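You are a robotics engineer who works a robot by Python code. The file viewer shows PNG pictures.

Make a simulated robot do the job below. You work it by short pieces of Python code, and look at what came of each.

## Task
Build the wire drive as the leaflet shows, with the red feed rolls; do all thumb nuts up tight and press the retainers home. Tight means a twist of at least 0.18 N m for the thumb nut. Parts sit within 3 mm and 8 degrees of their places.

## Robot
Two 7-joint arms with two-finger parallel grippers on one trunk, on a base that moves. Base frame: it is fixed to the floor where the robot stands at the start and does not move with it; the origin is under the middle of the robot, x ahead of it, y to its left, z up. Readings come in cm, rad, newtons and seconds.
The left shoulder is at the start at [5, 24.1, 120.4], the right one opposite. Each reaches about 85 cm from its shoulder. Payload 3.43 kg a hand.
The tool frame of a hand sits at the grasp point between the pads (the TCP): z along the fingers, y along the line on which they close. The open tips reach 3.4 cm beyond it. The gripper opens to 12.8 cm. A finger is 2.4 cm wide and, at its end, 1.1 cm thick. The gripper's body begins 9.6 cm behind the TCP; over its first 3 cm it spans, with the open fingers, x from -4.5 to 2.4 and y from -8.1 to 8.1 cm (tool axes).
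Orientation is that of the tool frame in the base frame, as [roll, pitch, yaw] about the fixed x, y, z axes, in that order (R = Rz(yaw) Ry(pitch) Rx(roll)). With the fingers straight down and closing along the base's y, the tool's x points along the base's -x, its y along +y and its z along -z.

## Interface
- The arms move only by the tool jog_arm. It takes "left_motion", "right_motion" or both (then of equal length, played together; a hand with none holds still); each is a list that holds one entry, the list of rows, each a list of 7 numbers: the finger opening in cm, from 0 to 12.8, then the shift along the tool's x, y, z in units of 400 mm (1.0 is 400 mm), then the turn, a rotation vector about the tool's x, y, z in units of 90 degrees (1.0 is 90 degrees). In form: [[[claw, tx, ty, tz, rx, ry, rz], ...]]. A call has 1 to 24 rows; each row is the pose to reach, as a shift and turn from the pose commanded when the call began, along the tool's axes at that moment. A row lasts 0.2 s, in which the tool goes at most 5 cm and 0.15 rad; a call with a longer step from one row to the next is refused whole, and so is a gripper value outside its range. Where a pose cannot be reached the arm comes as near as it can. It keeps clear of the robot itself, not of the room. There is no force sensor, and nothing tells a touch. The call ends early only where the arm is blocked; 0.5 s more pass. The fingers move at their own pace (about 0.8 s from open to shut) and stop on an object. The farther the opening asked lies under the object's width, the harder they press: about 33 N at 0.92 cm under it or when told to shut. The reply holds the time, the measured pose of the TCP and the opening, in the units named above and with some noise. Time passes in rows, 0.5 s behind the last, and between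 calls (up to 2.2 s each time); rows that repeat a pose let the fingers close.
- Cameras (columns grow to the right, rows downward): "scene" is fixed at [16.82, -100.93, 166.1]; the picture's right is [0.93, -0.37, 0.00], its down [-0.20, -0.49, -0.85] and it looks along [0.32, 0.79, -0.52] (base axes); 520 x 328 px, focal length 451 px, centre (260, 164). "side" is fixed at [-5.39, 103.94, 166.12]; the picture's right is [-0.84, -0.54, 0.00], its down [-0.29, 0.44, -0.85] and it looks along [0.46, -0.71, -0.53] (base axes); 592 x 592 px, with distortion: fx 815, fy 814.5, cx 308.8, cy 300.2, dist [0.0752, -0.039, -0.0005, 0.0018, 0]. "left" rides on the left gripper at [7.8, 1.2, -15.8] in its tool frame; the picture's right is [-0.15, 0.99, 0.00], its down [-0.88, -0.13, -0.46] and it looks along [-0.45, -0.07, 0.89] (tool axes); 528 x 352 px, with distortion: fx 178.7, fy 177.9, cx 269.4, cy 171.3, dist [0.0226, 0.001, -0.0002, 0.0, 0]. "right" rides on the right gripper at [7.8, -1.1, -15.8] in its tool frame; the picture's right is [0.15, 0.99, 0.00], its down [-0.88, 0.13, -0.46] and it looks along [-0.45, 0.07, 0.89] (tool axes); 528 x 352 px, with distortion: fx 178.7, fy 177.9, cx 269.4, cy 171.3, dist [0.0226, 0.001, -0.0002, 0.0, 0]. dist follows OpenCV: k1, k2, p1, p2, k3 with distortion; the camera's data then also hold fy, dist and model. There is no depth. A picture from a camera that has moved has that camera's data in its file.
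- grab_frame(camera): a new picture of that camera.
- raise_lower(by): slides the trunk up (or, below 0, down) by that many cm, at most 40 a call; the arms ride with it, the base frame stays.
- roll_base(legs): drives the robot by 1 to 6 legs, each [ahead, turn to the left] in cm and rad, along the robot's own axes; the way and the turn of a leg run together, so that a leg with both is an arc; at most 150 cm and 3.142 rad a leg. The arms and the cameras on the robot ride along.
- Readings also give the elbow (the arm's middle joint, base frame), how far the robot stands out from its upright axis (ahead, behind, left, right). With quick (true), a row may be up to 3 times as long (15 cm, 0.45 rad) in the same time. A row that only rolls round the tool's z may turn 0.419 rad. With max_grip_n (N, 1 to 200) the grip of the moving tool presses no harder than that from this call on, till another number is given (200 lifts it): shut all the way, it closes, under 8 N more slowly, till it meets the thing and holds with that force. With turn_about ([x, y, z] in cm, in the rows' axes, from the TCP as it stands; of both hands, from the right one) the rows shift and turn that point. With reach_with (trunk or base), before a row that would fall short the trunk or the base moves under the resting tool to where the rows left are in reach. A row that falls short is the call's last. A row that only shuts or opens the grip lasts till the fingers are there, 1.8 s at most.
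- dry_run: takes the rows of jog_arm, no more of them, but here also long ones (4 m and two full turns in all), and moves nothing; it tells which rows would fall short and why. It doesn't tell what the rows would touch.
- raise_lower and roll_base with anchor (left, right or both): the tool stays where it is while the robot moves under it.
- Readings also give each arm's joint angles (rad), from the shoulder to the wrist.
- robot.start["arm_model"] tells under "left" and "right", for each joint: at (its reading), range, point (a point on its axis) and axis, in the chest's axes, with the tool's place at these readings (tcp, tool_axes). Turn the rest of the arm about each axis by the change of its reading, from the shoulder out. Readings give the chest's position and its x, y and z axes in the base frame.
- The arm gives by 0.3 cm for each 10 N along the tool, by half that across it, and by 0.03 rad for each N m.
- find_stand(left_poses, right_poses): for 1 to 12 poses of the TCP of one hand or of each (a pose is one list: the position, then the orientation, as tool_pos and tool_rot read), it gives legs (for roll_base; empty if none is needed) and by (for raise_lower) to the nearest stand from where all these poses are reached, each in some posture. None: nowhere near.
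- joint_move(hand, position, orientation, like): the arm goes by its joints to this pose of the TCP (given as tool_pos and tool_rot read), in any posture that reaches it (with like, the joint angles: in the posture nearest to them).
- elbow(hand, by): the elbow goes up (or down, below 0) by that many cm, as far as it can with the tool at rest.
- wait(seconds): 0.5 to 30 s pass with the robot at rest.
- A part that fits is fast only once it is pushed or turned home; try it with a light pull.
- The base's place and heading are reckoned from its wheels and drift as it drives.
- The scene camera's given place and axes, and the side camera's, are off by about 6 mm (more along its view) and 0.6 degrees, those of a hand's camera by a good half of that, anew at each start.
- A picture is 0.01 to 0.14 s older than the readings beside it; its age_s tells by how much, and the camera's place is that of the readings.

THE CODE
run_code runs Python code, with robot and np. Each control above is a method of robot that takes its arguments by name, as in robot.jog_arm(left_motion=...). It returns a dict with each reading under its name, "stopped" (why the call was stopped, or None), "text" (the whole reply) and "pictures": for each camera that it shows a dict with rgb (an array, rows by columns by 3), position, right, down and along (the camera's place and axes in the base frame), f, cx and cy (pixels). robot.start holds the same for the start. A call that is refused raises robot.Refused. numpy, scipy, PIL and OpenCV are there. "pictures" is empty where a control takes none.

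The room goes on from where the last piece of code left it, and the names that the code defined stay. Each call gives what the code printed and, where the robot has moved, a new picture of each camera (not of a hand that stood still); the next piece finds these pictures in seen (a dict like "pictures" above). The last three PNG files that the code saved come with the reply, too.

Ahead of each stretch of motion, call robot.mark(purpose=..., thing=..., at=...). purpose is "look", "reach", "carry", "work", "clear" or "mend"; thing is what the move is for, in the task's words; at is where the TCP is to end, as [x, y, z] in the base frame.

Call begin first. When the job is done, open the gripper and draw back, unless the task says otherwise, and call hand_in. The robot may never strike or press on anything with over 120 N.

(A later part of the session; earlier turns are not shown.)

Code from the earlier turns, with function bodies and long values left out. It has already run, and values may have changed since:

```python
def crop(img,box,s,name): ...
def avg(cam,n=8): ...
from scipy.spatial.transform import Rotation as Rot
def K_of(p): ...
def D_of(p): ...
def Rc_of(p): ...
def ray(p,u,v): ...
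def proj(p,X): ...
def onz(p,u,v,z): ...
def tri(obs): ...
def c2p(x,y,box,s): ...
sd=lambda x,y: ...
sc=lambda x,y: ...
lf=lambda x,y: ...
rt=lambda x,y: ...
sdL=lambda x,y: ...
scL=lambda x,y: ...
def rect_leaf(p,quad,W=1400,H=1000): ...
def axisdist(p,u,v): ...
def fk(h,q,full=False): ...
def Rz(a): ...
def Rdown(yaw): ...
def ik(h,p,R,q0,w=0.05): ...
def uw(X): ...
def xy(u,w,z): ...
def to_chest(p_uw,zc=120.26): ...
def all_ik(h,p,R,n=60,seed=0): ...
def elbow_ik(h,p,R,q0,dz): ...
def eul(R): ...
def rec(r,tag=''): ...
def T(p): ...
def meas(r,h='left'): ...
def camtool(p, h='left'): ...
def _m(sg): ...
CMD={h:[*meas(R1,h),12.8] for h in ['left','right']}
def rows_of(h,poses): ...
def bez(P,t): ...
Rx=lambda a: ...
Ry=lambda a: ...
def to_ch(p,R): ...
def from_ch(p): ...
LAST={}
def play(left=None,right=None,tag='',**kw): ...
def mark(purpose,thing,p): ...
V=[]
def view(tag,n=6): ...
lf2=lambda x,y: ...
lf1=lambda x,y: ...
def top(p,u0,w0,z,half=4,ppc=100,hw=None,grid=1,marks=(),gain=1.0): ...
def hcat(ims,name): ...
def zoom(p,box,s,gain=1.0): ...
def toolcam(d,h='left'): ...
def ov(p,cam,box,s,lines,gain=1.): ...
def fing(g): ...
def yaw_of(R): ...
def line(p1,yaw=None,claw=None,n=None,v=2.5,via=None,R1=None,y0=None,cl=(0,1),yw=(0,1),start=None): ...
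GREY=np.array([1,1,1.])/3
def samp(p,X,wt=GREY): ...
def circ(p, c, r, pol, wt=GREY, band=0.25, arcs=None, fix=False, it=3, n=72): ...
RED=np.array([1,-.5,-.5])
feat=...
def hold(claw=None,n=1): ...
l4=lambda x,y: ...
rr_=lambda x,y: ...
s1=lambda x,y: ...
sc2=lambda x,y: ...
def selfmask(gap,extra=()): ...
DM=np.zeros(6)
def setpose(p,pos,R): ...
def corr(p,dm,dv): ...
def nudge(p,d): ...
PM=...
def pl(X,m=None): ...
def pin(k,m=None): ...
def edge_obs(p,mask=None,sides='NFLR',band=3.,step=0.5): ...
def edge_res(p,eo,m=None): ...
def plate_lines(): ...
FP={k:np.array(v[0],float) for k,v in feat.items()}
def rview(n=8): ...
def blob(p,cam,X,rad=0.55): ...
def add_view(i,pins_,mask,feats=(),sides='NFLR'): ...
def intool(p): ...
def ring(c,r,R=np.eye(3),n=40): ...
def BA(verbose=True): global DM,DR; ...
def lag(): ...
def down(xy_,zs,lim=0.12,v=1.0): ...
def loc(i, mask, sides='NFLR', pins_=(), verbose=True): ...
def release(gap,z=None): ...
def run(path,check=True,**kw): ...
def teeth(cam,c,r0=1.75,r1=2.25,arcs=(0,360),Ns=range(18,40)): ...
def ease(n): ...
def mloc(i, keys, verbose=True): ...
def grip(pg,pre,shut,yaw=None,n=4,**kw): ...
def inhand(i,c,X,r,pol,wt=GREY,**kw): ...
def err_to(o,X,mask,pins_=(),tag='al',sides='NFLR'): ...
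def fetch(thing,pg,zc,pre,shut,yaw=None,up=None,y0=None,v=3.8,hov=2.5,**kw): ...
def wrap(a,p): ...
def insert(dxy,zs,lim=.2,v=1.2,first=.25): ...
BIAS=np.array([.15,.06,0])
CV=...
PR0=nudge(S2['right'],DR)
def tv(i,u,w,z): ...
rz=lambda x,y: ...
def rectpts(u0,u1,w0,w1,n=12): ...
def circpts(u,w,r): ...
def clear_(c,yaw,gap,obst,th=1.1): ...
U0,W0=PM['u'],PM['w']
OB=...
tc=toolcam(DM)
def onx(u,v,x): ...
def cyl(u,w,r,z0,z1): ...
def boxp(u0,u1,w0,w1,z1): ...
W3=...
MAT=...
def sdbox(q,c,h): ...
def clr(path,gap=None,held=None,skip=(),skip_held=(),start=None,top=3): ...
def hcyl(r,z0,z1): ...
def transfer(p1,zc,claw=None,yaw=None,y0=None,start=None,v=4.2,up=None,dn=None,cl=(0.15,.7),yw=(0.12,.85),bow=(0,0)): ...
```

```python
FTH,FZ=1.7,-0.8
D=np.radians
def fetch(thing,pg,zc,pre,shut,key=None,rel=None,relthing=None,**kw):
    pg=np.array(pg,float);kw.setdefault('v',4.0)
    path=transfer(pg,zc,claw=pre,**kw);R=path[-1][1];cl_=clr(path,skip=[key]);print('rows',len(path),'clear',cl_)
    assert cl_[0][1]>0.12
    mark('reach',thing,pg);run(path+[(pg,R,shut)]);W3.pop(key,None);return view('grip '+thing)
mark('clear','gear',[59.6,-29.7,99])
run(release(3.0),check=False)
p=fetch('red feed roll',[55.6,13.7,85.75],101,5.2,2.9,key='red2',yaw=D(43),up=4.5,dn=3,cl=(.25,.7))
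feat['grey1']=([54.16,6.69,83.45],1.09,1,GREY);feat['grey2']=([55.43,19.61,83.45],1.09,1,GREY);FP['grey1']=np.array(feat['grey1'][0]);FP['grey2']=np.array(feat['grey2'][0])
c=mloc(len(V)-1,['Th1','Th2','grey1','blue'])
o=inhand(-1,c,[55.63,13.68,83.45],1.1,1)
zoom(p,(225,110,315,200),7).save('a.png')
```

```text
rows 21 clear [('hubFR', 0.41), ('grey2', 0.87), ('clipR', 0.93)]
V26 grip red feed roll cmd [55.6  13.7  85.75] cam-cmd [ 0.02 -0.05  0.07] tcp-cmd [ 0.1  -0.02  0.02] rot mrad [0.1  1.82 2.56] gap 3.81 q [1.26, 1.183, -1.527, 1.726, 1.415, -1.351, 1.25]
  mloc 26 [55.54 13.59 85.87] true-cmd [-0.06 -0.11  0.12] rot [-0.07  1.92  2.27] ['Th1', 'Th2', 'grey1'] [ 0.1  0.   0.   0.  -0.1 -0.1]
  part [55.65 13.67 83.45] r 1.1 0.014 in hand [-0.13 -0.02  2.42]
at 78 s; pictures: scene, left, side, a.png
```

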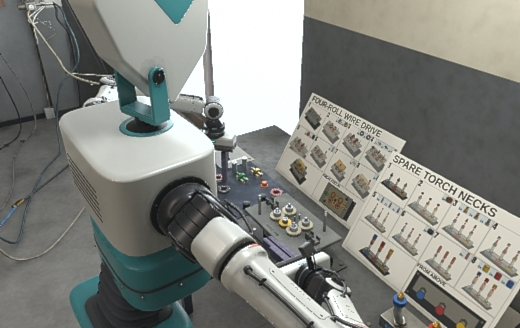

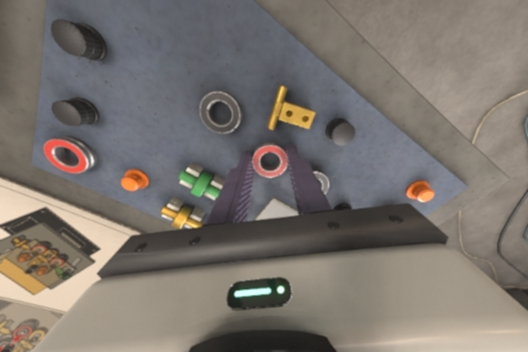

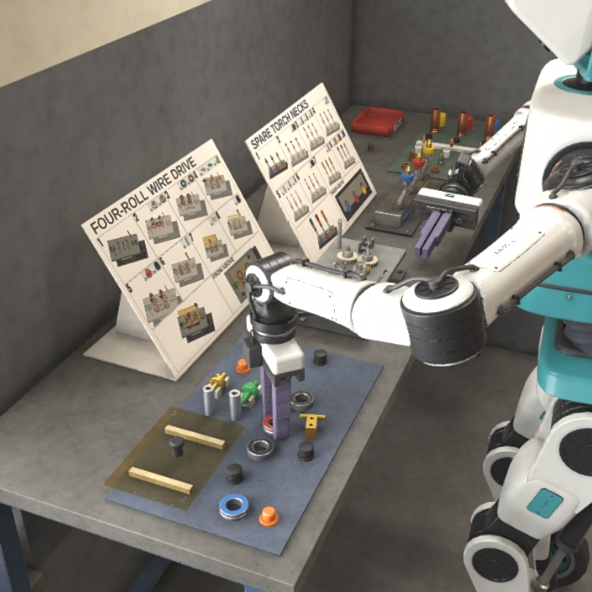

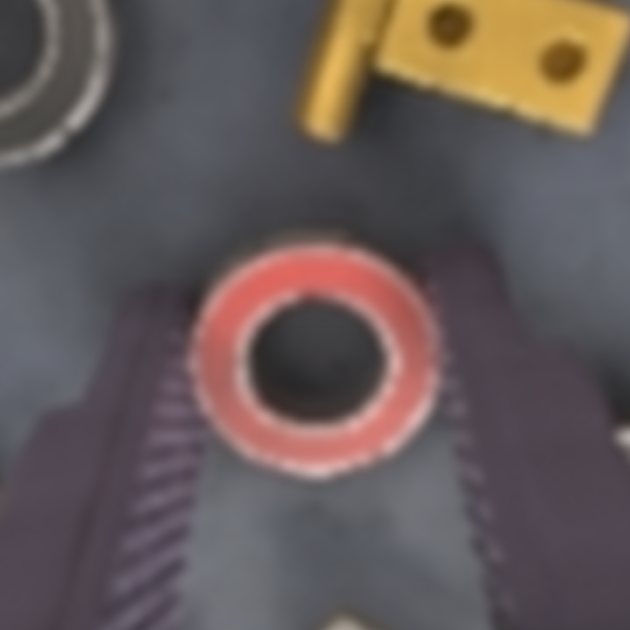

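```python
def carry(thing,o,X,above,zc,gap,held,skip_held=(),yaw=None,drop=0,minc=0.15,**kw):
    R=CMD['left'][1] if yaw is None else Rdown(yaw);tgt=np.array(X)-R@o+[0,0,above];kw.setdefault('v',4.0)
    path=transfer(tgt-BIAS,zc,yaw=yaw,**kw);cl_=clr(path,gap,held,skip_held=skip_held);print('rows',len(path),'clear',cl_);assert cl_[0][1]>minc
    mark('carry',thing,tgt-[0,0,above+drop]);run(path)
BIAS=np.array([.13,.04,0])
oR=o+[0,0,1.4];hub=lambda k:np.r_[pin(k)[:2],91.48]
carry('red feed roll',oR,hub('NL'),.4,101,3.81,hcyl(2,2.4,3.85),skip_held=['NL','hubNL'],drop=1.2,up=5,dn=2.5,bow=(4,0))
RM=selfmask(3.9,[(-2.2,2.2,-2.2,2.2,2.3,3.9)])
e,c=err_to(oR,hub('NL'),RM,['studNL']);print(circ(intool(V[-1]),o,1.1,1,RED),circ(intool(V[-1]),o,1.95,-1,RED,arcs=[(-50,50),(130,230)]))
pr=rview();hcat([ov(V[-1],c,(225,110,315,200),7,[ring(hub('NL'),1.05),ring(pin('NL'),.4)],1.3),zoom(pr,(295,85,385,175),7,1.3)],'a.png')
```

```text
rows 19 clear [('hubmid', 0.89), ('grey2', 1.08), ('hubNL', 1.11)]
V27 al cmd [ 55.26 -22.21  95.7 ] cam-cmd [ 0.07 -0.09 -0.05] tcp-cmd [ 0.05  0.12 -0.1 ] rot mrad [-0.96  2.29  1.57] gap 3.81 q [1.48, 0.316, -1.494, 1.744, 1.497, -1.634, 2.114]
  loc 27 tool [ 55.35 -22.15  95.65] true-cmd [ 0.09  0.06 -0.05] rot [-0.54  4.3   1.4 ] n 98 1 rms 0.35
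  part [ 55.44 -22.08  91.82] target [ 55.5  -22.1   91.48] err [-0.06  0.02  0.34]
(array([-0.15, -0.04,  2.42]), np.float64(1.2455017649319633), 0.014129565481878709) (array([-0.13, -0.03,  2.42]), np.float64(1.8768533899767994), 0.013397183716061774)
at 82 s; pictures: scene, left, side, a.png
```

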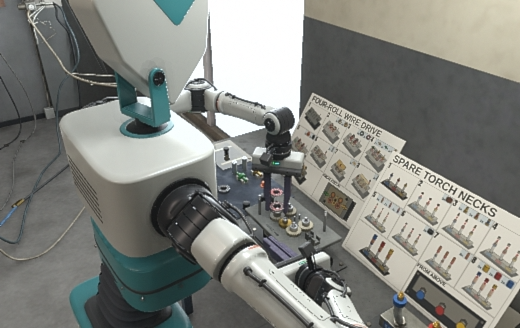

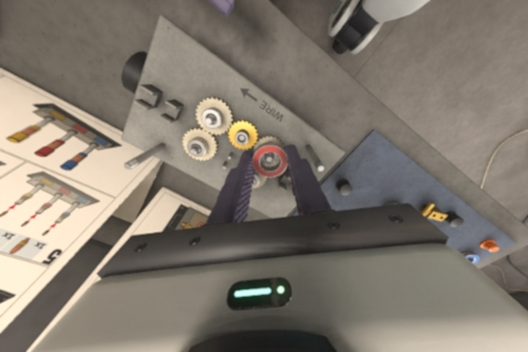

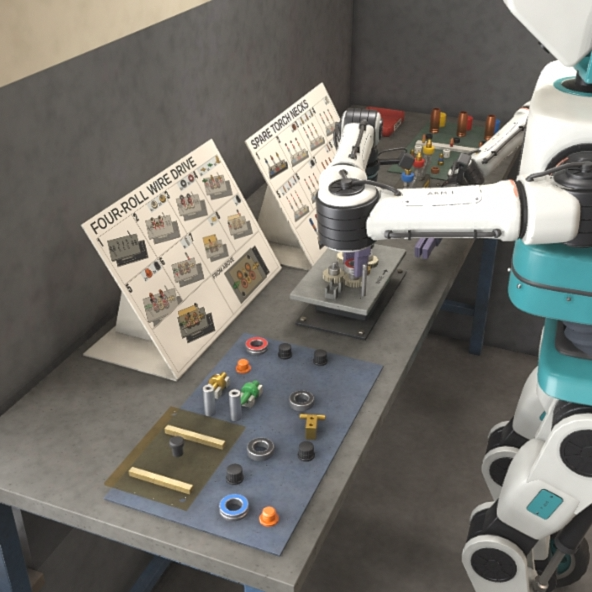

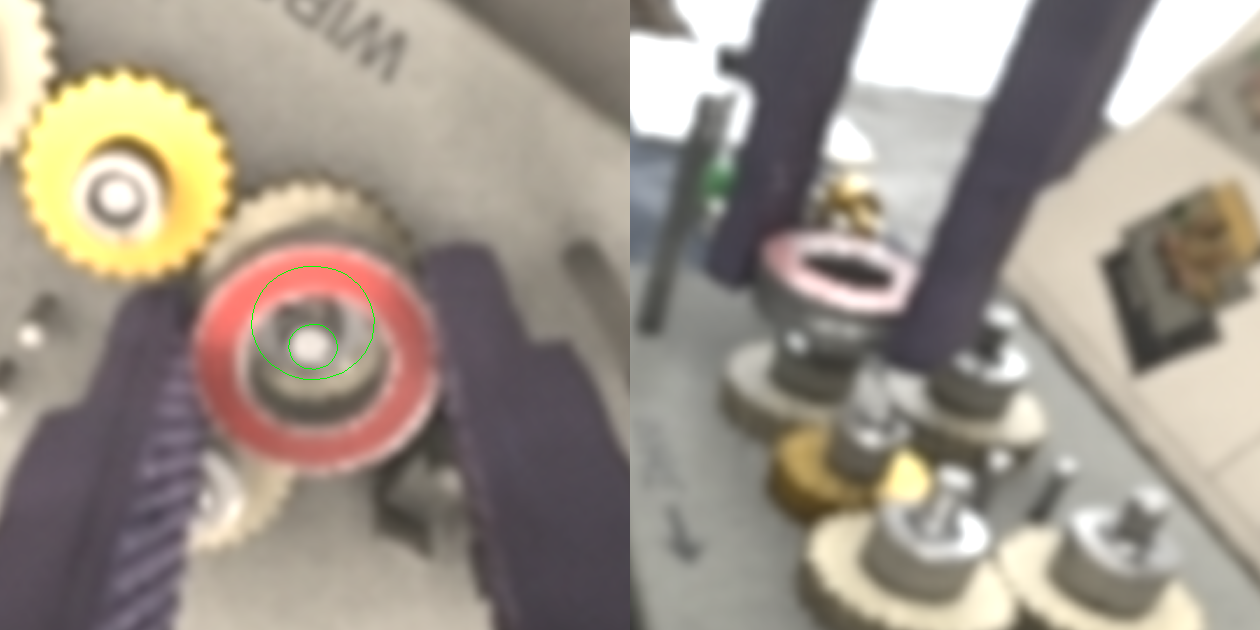

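```python
ok=insert(-.8*e,[94.9,93.95],first=.15,v=.8)
e,c=err_to(oR,hub('NL'),RM,['studNL'])
pr=rview();hcat([zoom(V[-1],(225,110,315,200),7,1.3),zoom(pr,(295,85,385,175),7,1.3)],'a.png')
```

```text
cmd [ 55.3  -22.23  94.9 ] cam-cmd [ 0.11 -0.06 -0.1 ] tcp-cmd [-0.02  0.09 -0.18] rot [-0.62  2.67  1.62] gap 3.81
  cmd [ 55.3  -22.23  93.95] cam-cmd [ 0.04 -0.05  0.11] tcp-cmd [0.05 0.14 0.1 ] rot [0.51 1.03 1.47] gap 3.81
V28 al cmd [ 55.3  -22.23  93.95] cam-cmd [ 0.04 -0.05  0.11] tcp-cmd [0.05 0.14 0.1 ] rot mrad [0.51 1.03 1.47] gap 3.81 q [1.452, 0.312, -1.515, 1.737, 1.464, -1.609, 2.11]
  loc 28 tool [ 55.41 -22.27  93.94] true-cmd [ 0.11 -0.05 -0.01] rot [0.98 4.37 1.83] n 97 1 rms 0.39
  part [ 55.51 -22.2   90.12] target [ 55.5  -22.1   91.48] err [ 0.01 -0.1  -1.36]
at 84 s; pictures: scene, left, side, a.png
```

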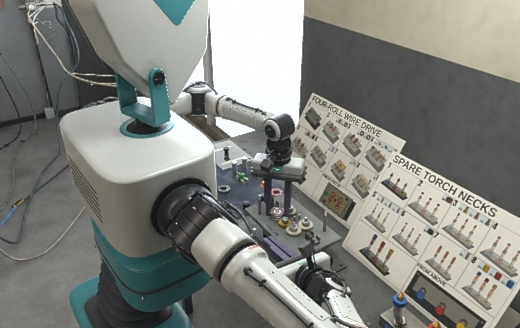

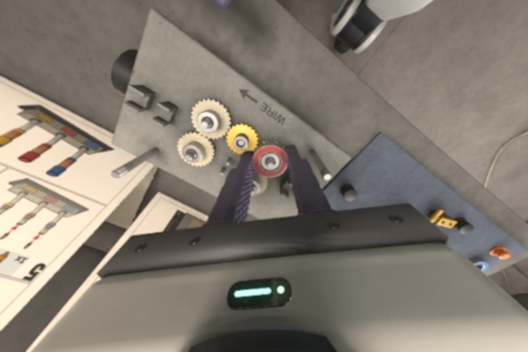

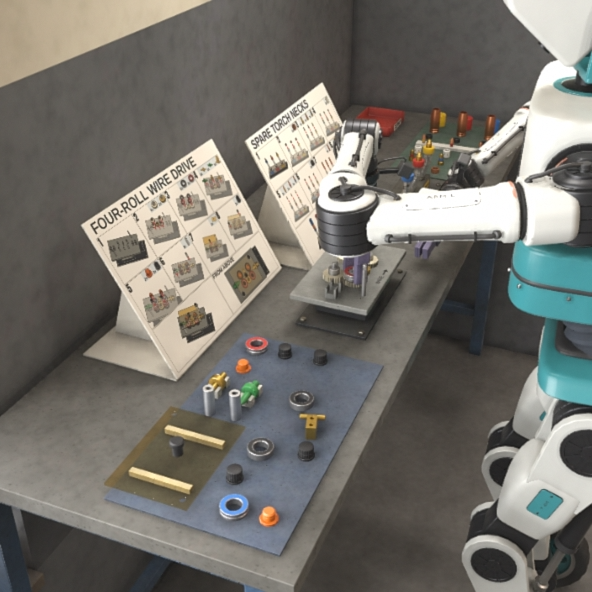

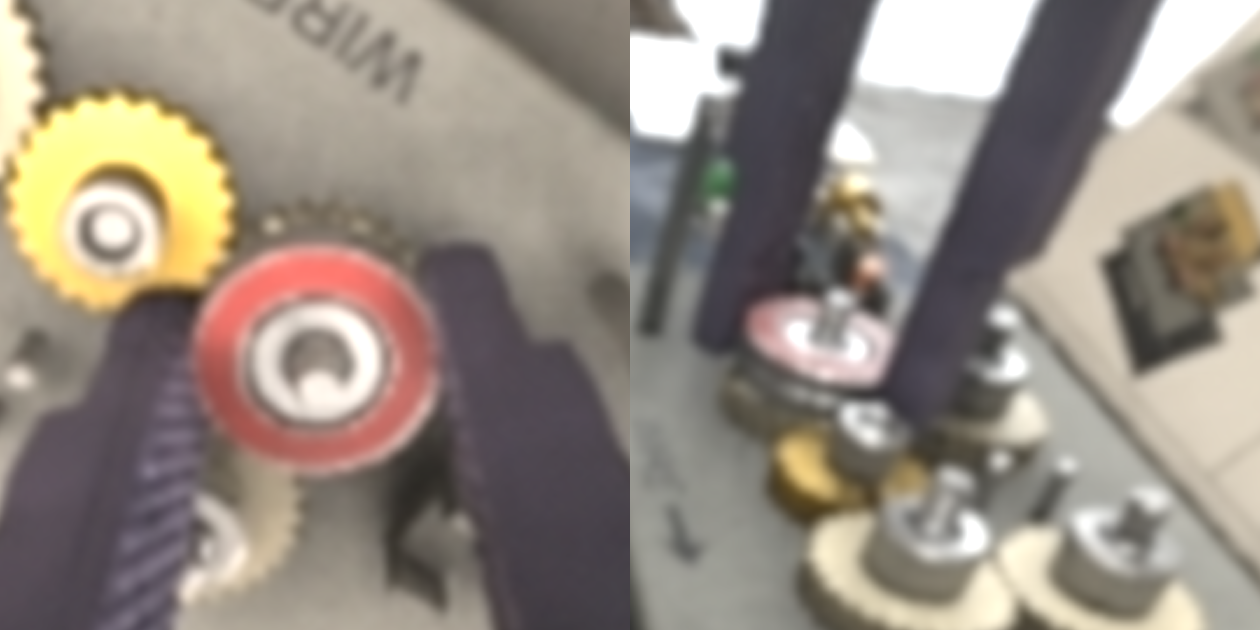

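```python
mark('clear','red feed roll',[55.3,-22.2,99])
run(release(4.5),check=False);W3['rollNL']=cyl(*pin('NL')[:2],1.95,90.3,91.55)
p=fetch('red feed roll',[67.44,-4.55,85.75],100.6,5.2,2.9,key='red1',yaw=D(-43),up=4.5,dn=3,cl=(.3,.7),yw=(.22,.85))
c=mloc(len(V)-1,['sp1','sp2','grey1'])
o=inhand(-1,c,[67.44,-4.58,83.45],1.1,1)
zoom(p,(225,110,315,200),7).save('a.png')
assert 3.6<LAST['r']['left_finger_gap']<4.1
oR=o+[0,0,1.3]
carry('red feed roll',oR,hub('NR'),.4,100.6,3.81,hcyl(2,2.3,3.8),skip_held=['NR','hubNR'],drop=1.2,up=6,dn=2.5)
e,c=err_to(oR,hub('NR'),RM,['FL']);print(circ(intool(V[-1]),o,1.1,1,RED))
pr=rview();hcat([ov(V[-1],c,(225,110,315,200),7,[ring(hub('NR'),1.05),ring(pin('NR'),.4)],1.3),zoom(pr,(300,100,390,190),7,1.3)],'b.png')
```

```text
rows 23 clear [('rollNL', 0.28), ('hubmid', 0.41), ('studNL', 0.67)]
V29 grip red feed roll cmd [67.44 -4.55 85.75] cam-cmd [-0.04 -0.16 -0.02] tcp-cmd [-0.02 -0.06  0.09] rot mrad [1.66 1.73 3.28] gap 3.8 q [1.321, 0.546, -1.515, 1.306, 1.384, -1.445, -0.042]
  mloc 29 [67.4  -4.71 85.73] true-cmd [-0.04 -0.16 -0.02] rot [1.66 1.73 3.28] [] []
  part [67.32 -4.65 83.45] r 1.08 0.016 in hand [ 0.09 -0.02  2.28]
rows 16 clear [('hubmid', 0.88), ('hubFR', 0.88), ('hubNR', 0.94)]
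V30 al cmd [ 55.46 -29.8   95.46] cam-cmd [ 0.05 -0.04 -0.  ] tcp-cmd [ 0.12  0.14 -0.  ] rot mrad [0.09 1.63 1.17] gap 3.8 q [1.478, 0.077, -1.508, 1.545, 1.478, -1.623, 0.654]
  loc 30 tool [ 55.64 -29.63  95.47] true-cmd [0.18 0.17 0.01] rot [0.96 2.63 3.15] n 99 1 rms 0.22
  part [ 55.55 -29.58  91.89] target [ 55.51 -29.71  91.48] err [0.04 0.13 0.41]
(array([ 0.06, -0.03,  2.28]), np.float64(1.2312812982251977), 0.014545830633619711)
at 93 s; pictures: scene, left, side, a.png, b.png
```

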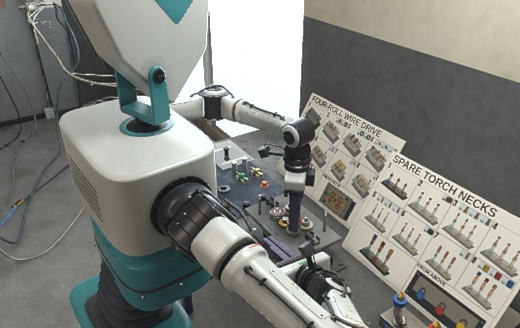

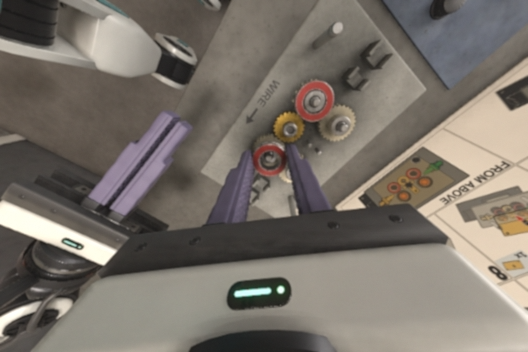

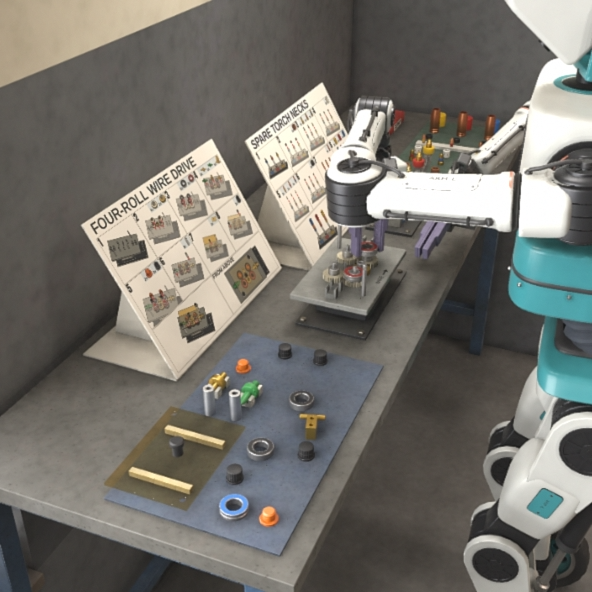

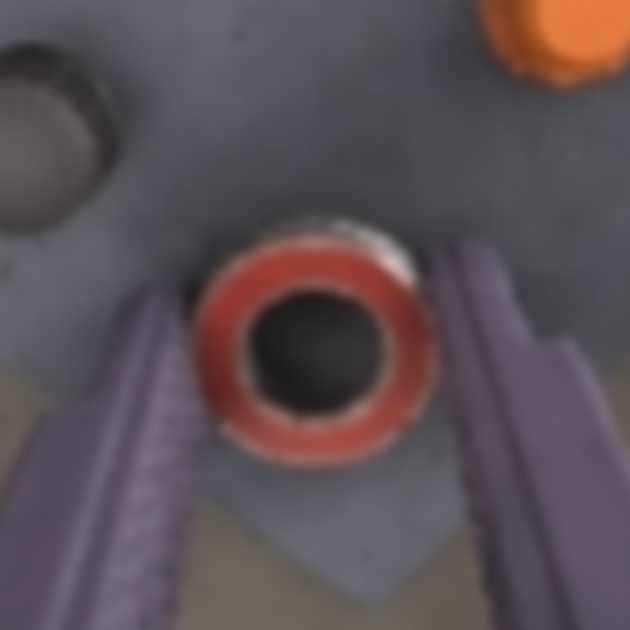

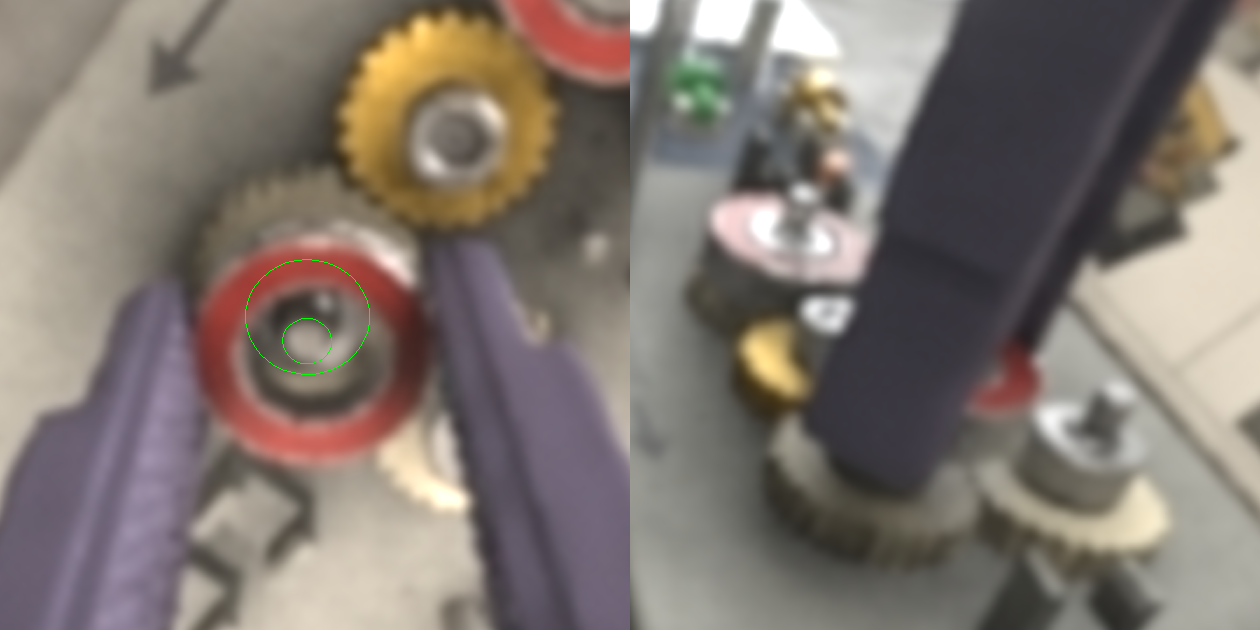

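```python
ok=insert(-.8*e,[94.7,93.7],first=.12,v=.8)
e,c=err_to(oR,hub('NR'),RM,['FL'])
pr=rview();hcat([zoom(V[-1],(225,110,315,200),7,1.3),zoom(pr,(300,100,390,190),7,1.3)],'a.png')
```

```text
cmd [ 55.43 -29.91  94.7 ] cam-cmd [ 0.01 -0.21  0.02] tcp-cmd [0.07 0.02 0.05] rot [3.66 3.22 3.29] gap 3.8
  cmd [ 55.43 -29.91  93.7 ] cam-cmd [ 0.03 -0.01  0.26] tcp-cmd [-0.07  0.06  0.16] rot [ 3.78 -2.18  3.14] gap 3.8
V31 al cmd [ 55.43 -29.91  93.7 ] cam-cmd [ 0.03 -0.01  0.26] tcp-cmd [-0.07  0.06  0.16] rot mrad [ 3.78 -2.18  3.14] gap 3.8 q [1.452, 0.07, -1.529, 1.538, 1.45, -1.604, 0.656]
  loc 31 tool [ 55.51 -29.74  93.88] true-cmd [0.08 0.16 0.18] rot [ 4.8  -0.19  3.99] n 93 1 rms 0.2
  part [ 55.43 -29.68  90.3 ] target [ 55.51 -29.71  91.48] err [-0.08  0.03 -1.18]
at 95 s; pictures: scene, left, side, a.png
```

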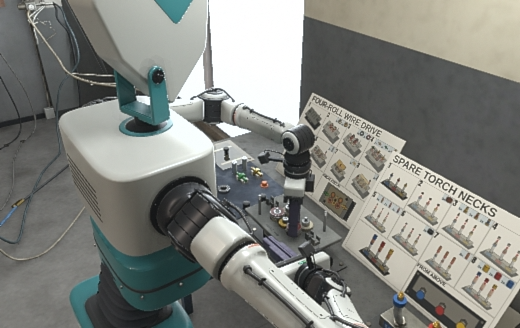

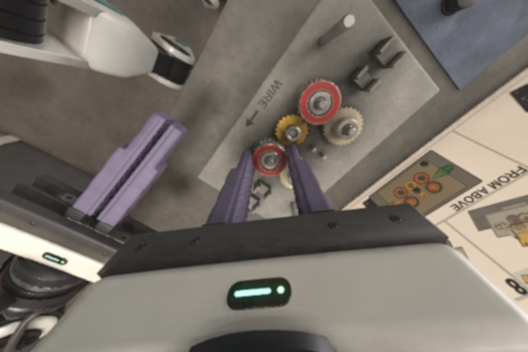

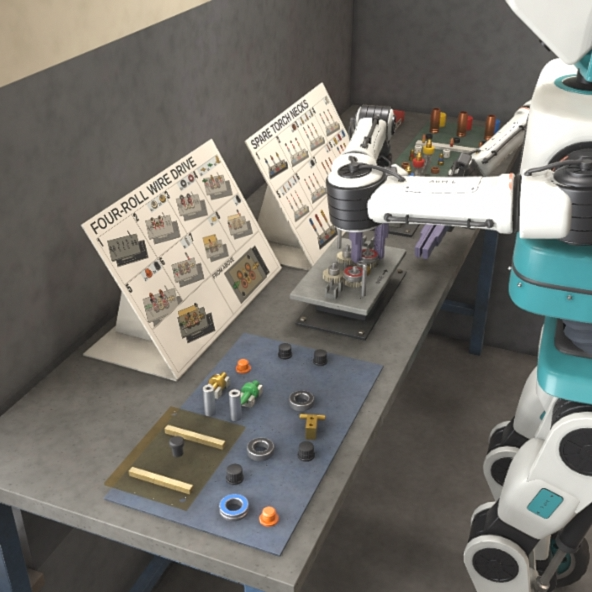

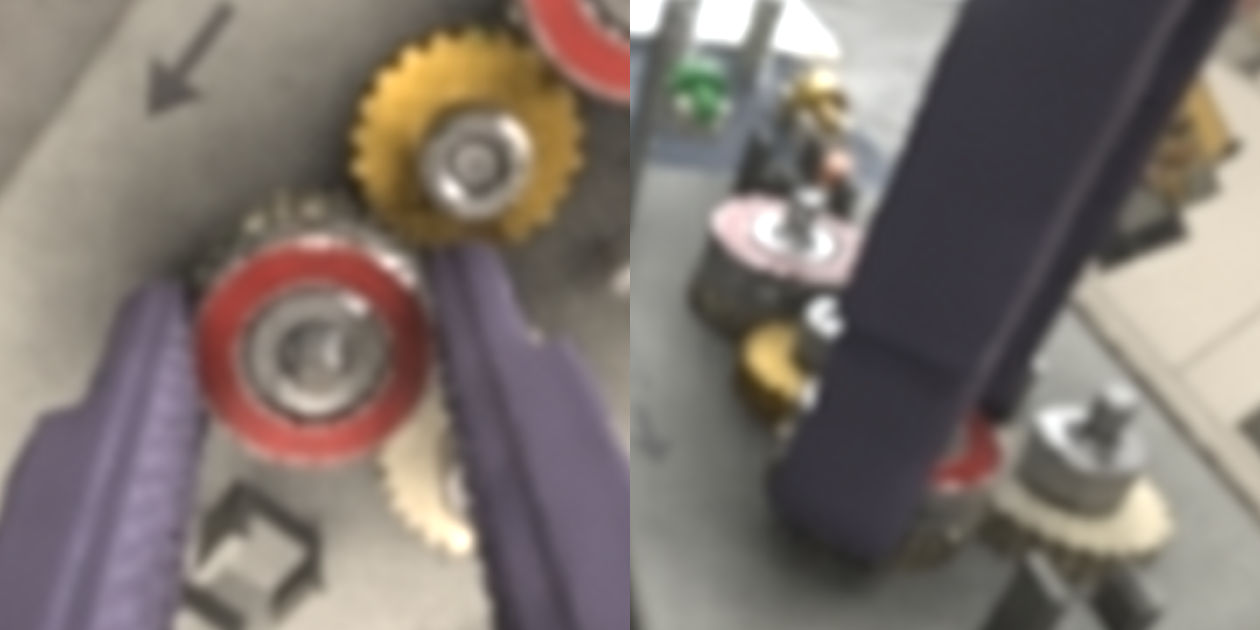

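```python
mark('clear','red feed roll',[55.4,-29.9,99])
run(release(4.5),check=False);W3['rollNR']=cyl(*pin('NR')[:2],1.95,90.3,91.6)
p=fetch('pressure roll',[54.14,6.72,86.15],100.6,5.2,2.9,key='grey1',yaw=D(-20),up=3.5,dn=3,cl=(.3,.7),yw=(.22,.85))
c=mloc(len(V)-1,['Th1','Th2','grey2'])
o=inhand(-1,c,FP['grey1'],1.1,1)
zoom(p,(225,110,315,200),7).save('a.png')
assert 3.6<LAST['r']['left_finger_gap']<4.1
oR=o+[0,0,1.3]
carry('pressure roll',oR,hub('FL'),.45,100.6,3.81,hcyl(2,2.7,4.0),skip_held=['FL','hubFL','rollNL'],drop=1.2,up=6,dn=2.2,bow=(2,0))
RM=selfmask(3.9,[(-2.2,2.2,-2.2,2.2,2.3,4.1)])
e,c=err_to(oR,hub('FL'),RM,['studNL']);print(circ(intool(V[-1]),o,1.95,-1,arcs=[(-50,50),(130,230)]))
pr=rview();hcat([ov(V[-1],c,(225,110,315,200),7,[ring(hub('FL'),1.05),ring(pin('FL'),.4)],1.3),zoom(pr,(300,85,390,175),7,1.3)],'b.png')
```

```text
rows 19 clear [('rollNR', 0.12), ('hubFR', 0.63), ('hubmid', 0.73)]
Traceback (most recent call last):
  File "code56", line 4, in <module>
    p=fetch('pressure roll',[54.14,6.72,86.15],100.6,5.2,2.9,key='grey1',yaw=D(-20),up=3.5,dn=3,cl=(.3,.7),yw=(.22,.85))
  File "code51", line 7, in fetch
    assert cl_[0][1]>0.12
           ^^^^^^^^^^^^^^
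AssertionError
at 96 s; pictures: scene, left, side
```

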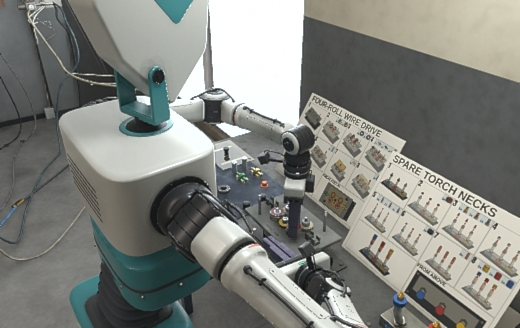

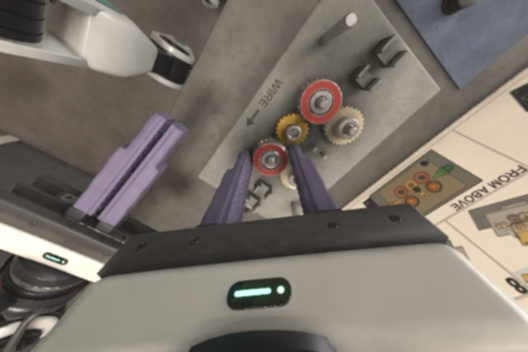

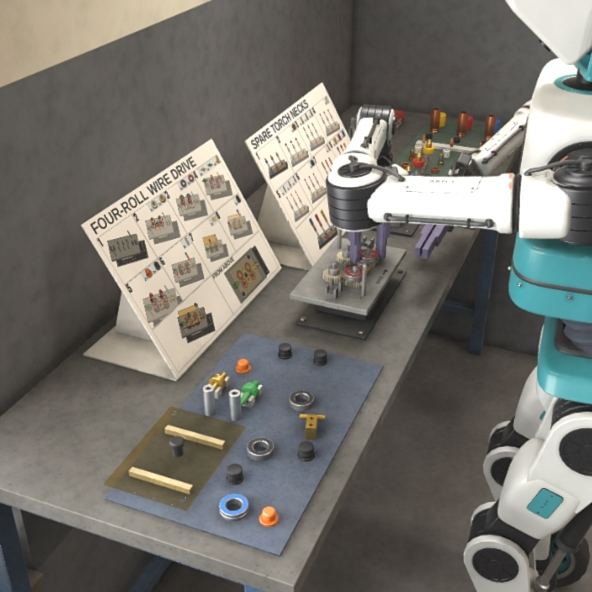

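```python
_clr=clr
def clr(path,*a,start=None,**k):
    sh=lambda x:(x[0]+(BIAS if x[0][1]<-12 else 0),x[1],x[2])
    return _clr([sh(x) for x in path],*a,start=sh(start or CMD['left']),**k)
BIAS=np.array([.12,.07,0])
p=fetch('pressure roll',[54.14,6.72,86.15],100.6,5.2,2.9,key='grey1',yaw=D(-20),up=3.5,dn=3,cl=(.3,.7),yw=(.22,.85))
c=mloc(len(V)-1,['Th1','Th2','grey2'])
o=inhand(-1,c,FP['grey1'],1.1,1)
zoom(p,(225,110,315,200),7).save('a.png')
assert 3.6<LAST['r']['left_finger_gap']<4.1
oR=o+[0,0,1.3]
carry('pressure roll',oR,hub('FL'),.45,100.6,3.81,hcyl(2,2.7,4.0),skip_held=['FL','hubFL','rollNL'],drop=1.2,up=6,dn=2.2,bow=(2,0))
RM=selfmask(3.9,[(-2.2,2.2,-2.2,2.2,2.3,4.1)])
e,c=err_to(oR,hub('FL'),RM,['studNL']);print(circ(intool(V[-1]),o,1.95,-1,arcs=[(-50,50),(130,230)]))
pr=rview();hcat([ov(V[-1],c,(225,110,315,200),7,[ring(hub('FL'),1.05),ring(pin('FL'),.4)],1.3),zoom(pr,(300,85,390,175),7,1.3)],'b.png')
```

```text
rows 19 clear [('rollNR', 0.26), ('hubFR', 0.59), ('hubmid', 0.77)]
V32 grip pressure roll cmd [54.14  6.72 86.15] cam-cmd [-0.02  0.03 -0.08] tcp-cmd [-0.16  0.1  -0.11] rot mrad [1.12 3.15 2.64] gap 3.85 q [1.22, 1.112, -1.485, 1.888, 1.353, -1.403, 0.382]
  mloc 32 [54.11  6.65 86.07] true-cmd [-0.03 -0.07 -0.08] rot [1.01 3.02 1.83] ['Th1', 'Th2', 'grey2'] [ 0.  -0.  -0.  -0.2 -0.   0.3]
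  part [54.08  6.66 83.45] r 1.06 0.015 in hand [ 0.03 -0.01  2.62]
rows 16 clear [('hubNL', 1.08), ('rollNL', 1.19), ('hubFL', 1.27)]
V33 al cmd [ 59.47 -22.17  95.85] cam-cmd [ 0.09 -0.03 -0.06] tcp-cmd [ 0.11 -0.01 -0.07] rot mrad [-0.77  2.23  0.02] gap 3.81 q [1.478, 0.269, -1.478, 1.562, 1.484, -1.637, 0.88]
  loc 33 tool [ 59.58 -22.13  95.82] true-cmd [ 0.12  0.04 -0.03] rot [-0.36  3.46  1.68] n 114 1 rms 0.16
  part [ 59.54 -22.12  91.9 ] target [ 59.56 -22.09  91.48] err [-0.02 -0.03  0.42]
(array([-0.1 , -0.03,  2.62]), np.float64(2.1322338089392145), 0.019127945066592184)
at 104 s; pictures: scene, left, side, a.png, b.png
```

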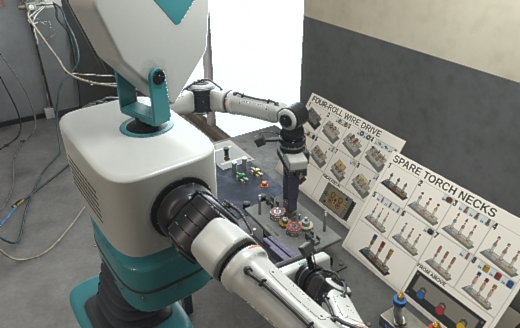

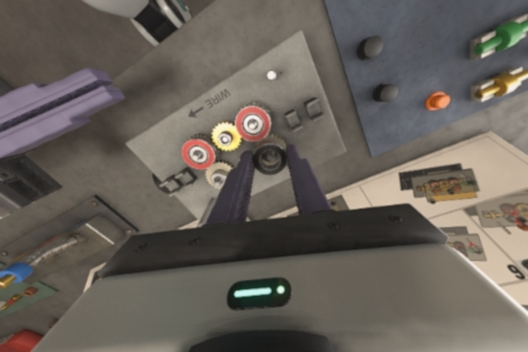

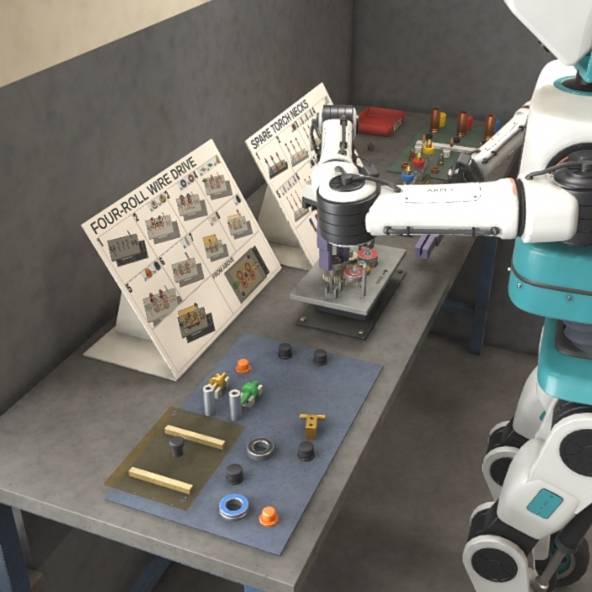

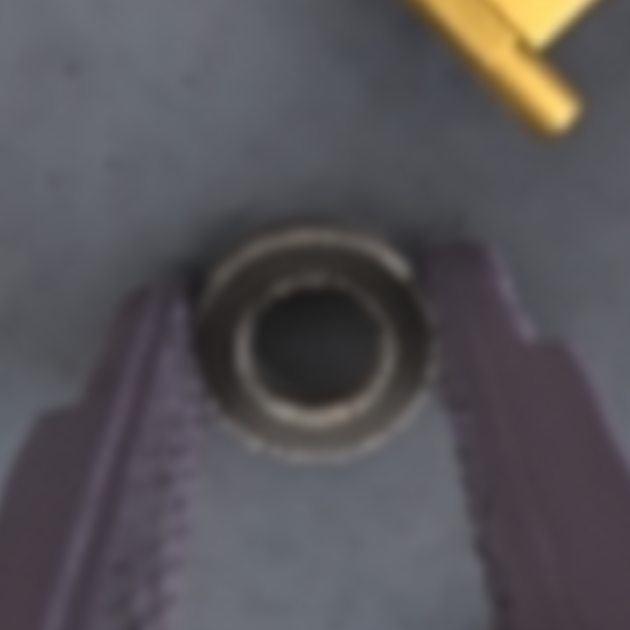

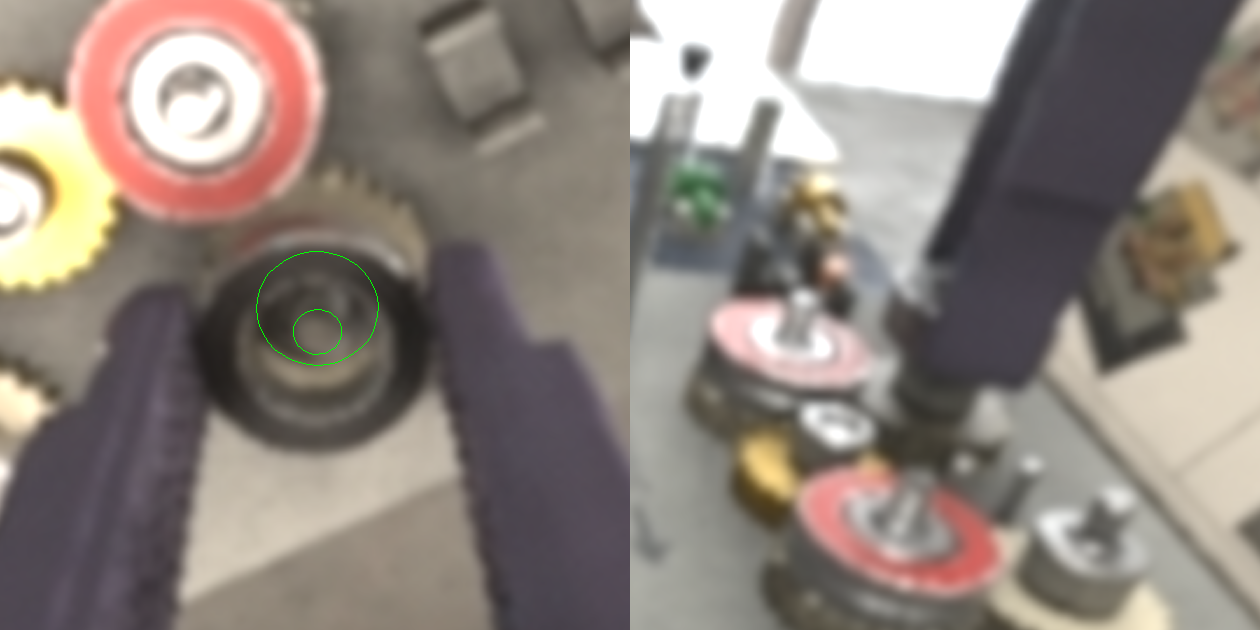

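```python
ok=insert(-.8*e,[95.0,94.05],first=.12,v=.8)
e,c=err_to(oR,hub('FL'),RM,['studNL'])
pr=rview();hcat([zoom(V[-1],(225,110,315,200),7,1.3),zoom(pr,(300,85,390,175),7,1.3)],'a.png')
```

```text
cmd [ 59.48 -22.14  95.  ] cam-cmd [ 0.11 -0.06 -0.03] tcp-cmd [ 0.08  0.03 -0.11] rot [-1.95  5.29  0.73] gap 3.81
  cmd [ 59.48 -22.14  94.05] cam-cmd [-0.04 -0.06  0.21] tcp-cmd [ 0.07 -0.04  0.19] rot [0.35 2.35 4.59] gap 3.8
V34 al cmd [ 59.48 -22.14  94.05] cam-cmd [-0.04 -0.06  0.21] tcp-cmd [ 0.07 -0.04  0.19] rot mrad [0.35 2.35 4.59] gap 3.8 q [1.45, 0.269, -1.494, 1.56, 1.456, -1.614, 0.878]
  loc 34 tool [ 59.58 -22.09  94.21] true-cmd [0.1  0.06 0.16] rot [0.95 3.34 3.8 ] n 114 1 rms 0.17
  part [ 59.54 -22.08  90.29] target [ 59.56 -22.09  91.48] err [-0.02  0.01 -1.19]
at 106 s; pictures: scene, left, side, a.png
```

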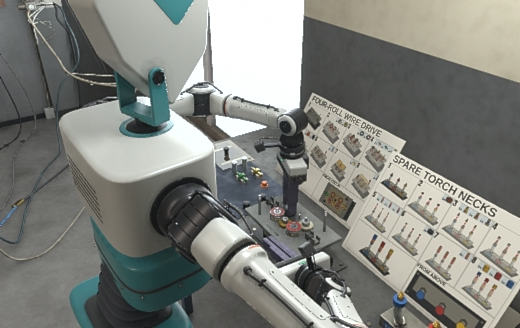

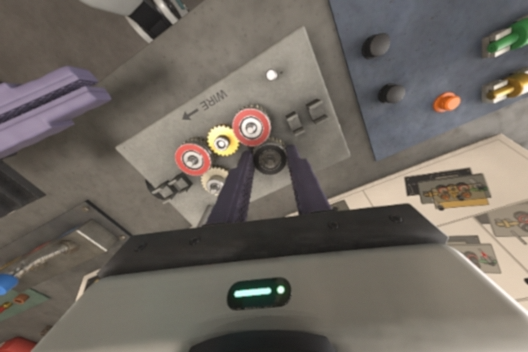

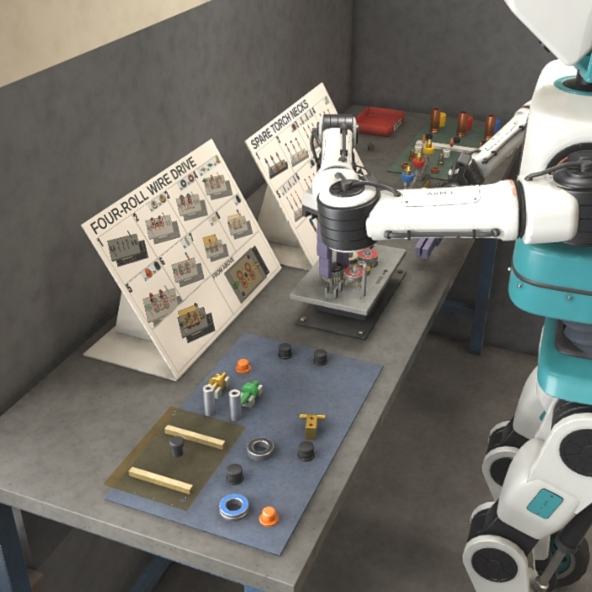

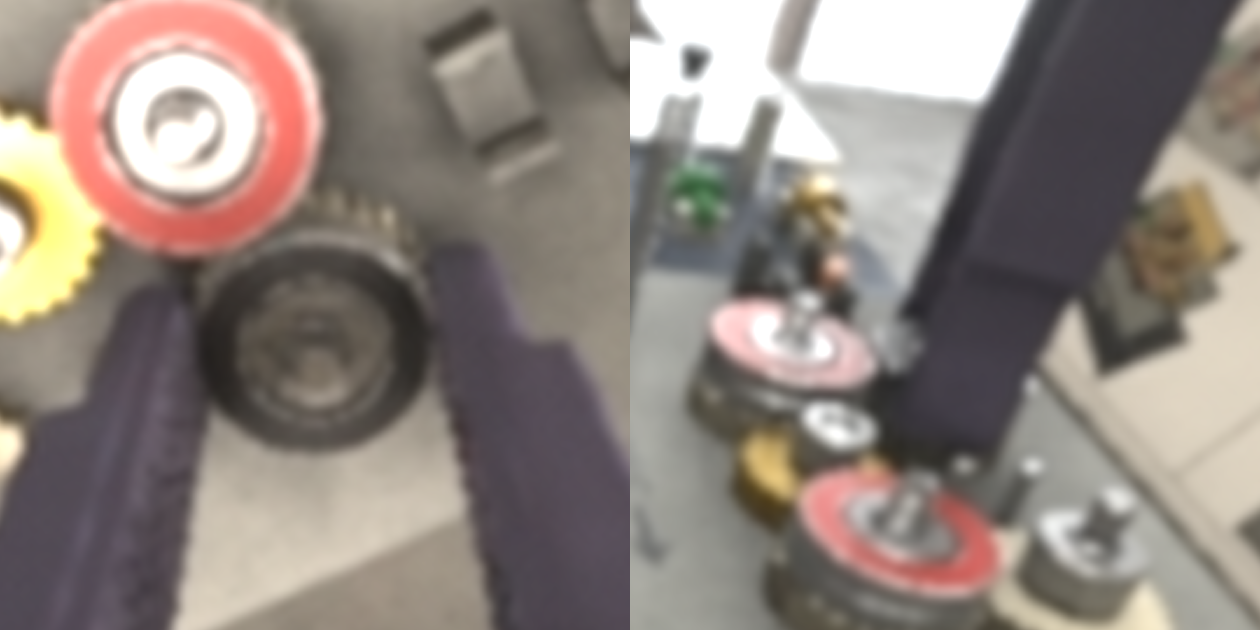

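```python
mark('clear','pressure roll',[59.5,-22.1,99])
run(release(4.5),check=False);W3['rollFL']=cyl(*pin('FL')[:2],1.95,90.3,91.6)
p=fetch('pressure roll',[55.42,19.66,86.15],99.5,5.2,2.9,key='grey2',yaw=D(20),up=2.5,dn=3,cl=(.3,.7),yw=(.22,.85),bow=(1.5,0))
c=mloc(len(V)-1,['Th1','Th2','blue'])
o=inhand(-1,c,FP['grey2'],1.1,1)
zoom(p,(225,110,315,200),7).save('a.png')
assert 3.6<LAST['r']['left_finger_gap']<4.1
oR=o+[0,0,1.3]
carry('pressure roll',oR,hub('FR'),.45,100.6,3.81,hcyl(2,2.7,4.0),skip_held=['FR','hubFR','rollNR'],drop=1.2,up=6,dn=2.2,bow=(1,0))
e,c=err_to(oR,hub('FR'),RM,['studNL'])
pr=rview();hcat([ov(V[-1],c,(225,110,315,200),7,[ring(hub('FR'),1.05),ring(pin('FR'),.4)],1.3),zoom(pr,(315,105,405,195),7,1.3)],'b.png')
```

```text
rows 20 clear [('rollFL', 0.27), ('d1', 0.37), ('d2', 0.6)]
V35 grip pressure roll cmd [55.42 19.66 86.15] cam-cmd [-0.04 -0.12 -0.08] tcp-cmd [-0.   -0.07 -0.07] rot mrad [-2.43  0.06  3.74] gap 3.86 q [1.222, 1.255, -1.468, 1.616, 1.452, -1.346, 0.661]
  mloc 35 [55.39 19.53 86.13] true-cmd [-0.03 -0.13 -0.02] rot [-2.42  0.21  5.05] ['Th1', 'Th2', 'blue'] [-0.   0.1 -0.1  0.   0.1 -0.1]
  part [55.5  19.54 83.45] r 1.08 0.015 in hand [-0.11 -0.02  2.68]
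rows 23 clear [('hubNR', 0.98), ('rollNR', 1.12), ('hubFR', 1.31)]
V36 al cmd [ 59.34 -29.79  95.91] cam-cmd [ 0.13  0.04 -0.02] tcp-cmd [ 0.04  0.18 -0.09] rot mrad [-0.62 -0.14  4.57] gap 3.86 q [1.489, 0.04, -1.491, 1.377, 1.475, -1.628, 1.623]
  loc 36 tool [ 59.5  -29.72  95.86] true-cmd [ 0.15  0.07 -0.06] rot [-0.05  0.88  4.02] n 108 1 rms 0.23
  part [ 59.6  -29.71  91.87] target [ 59.57 -29.7   91.48] err [ 0.03 -0.    0.39]
at 117 s; pictures: scene, left, side, a.png, b.png
```

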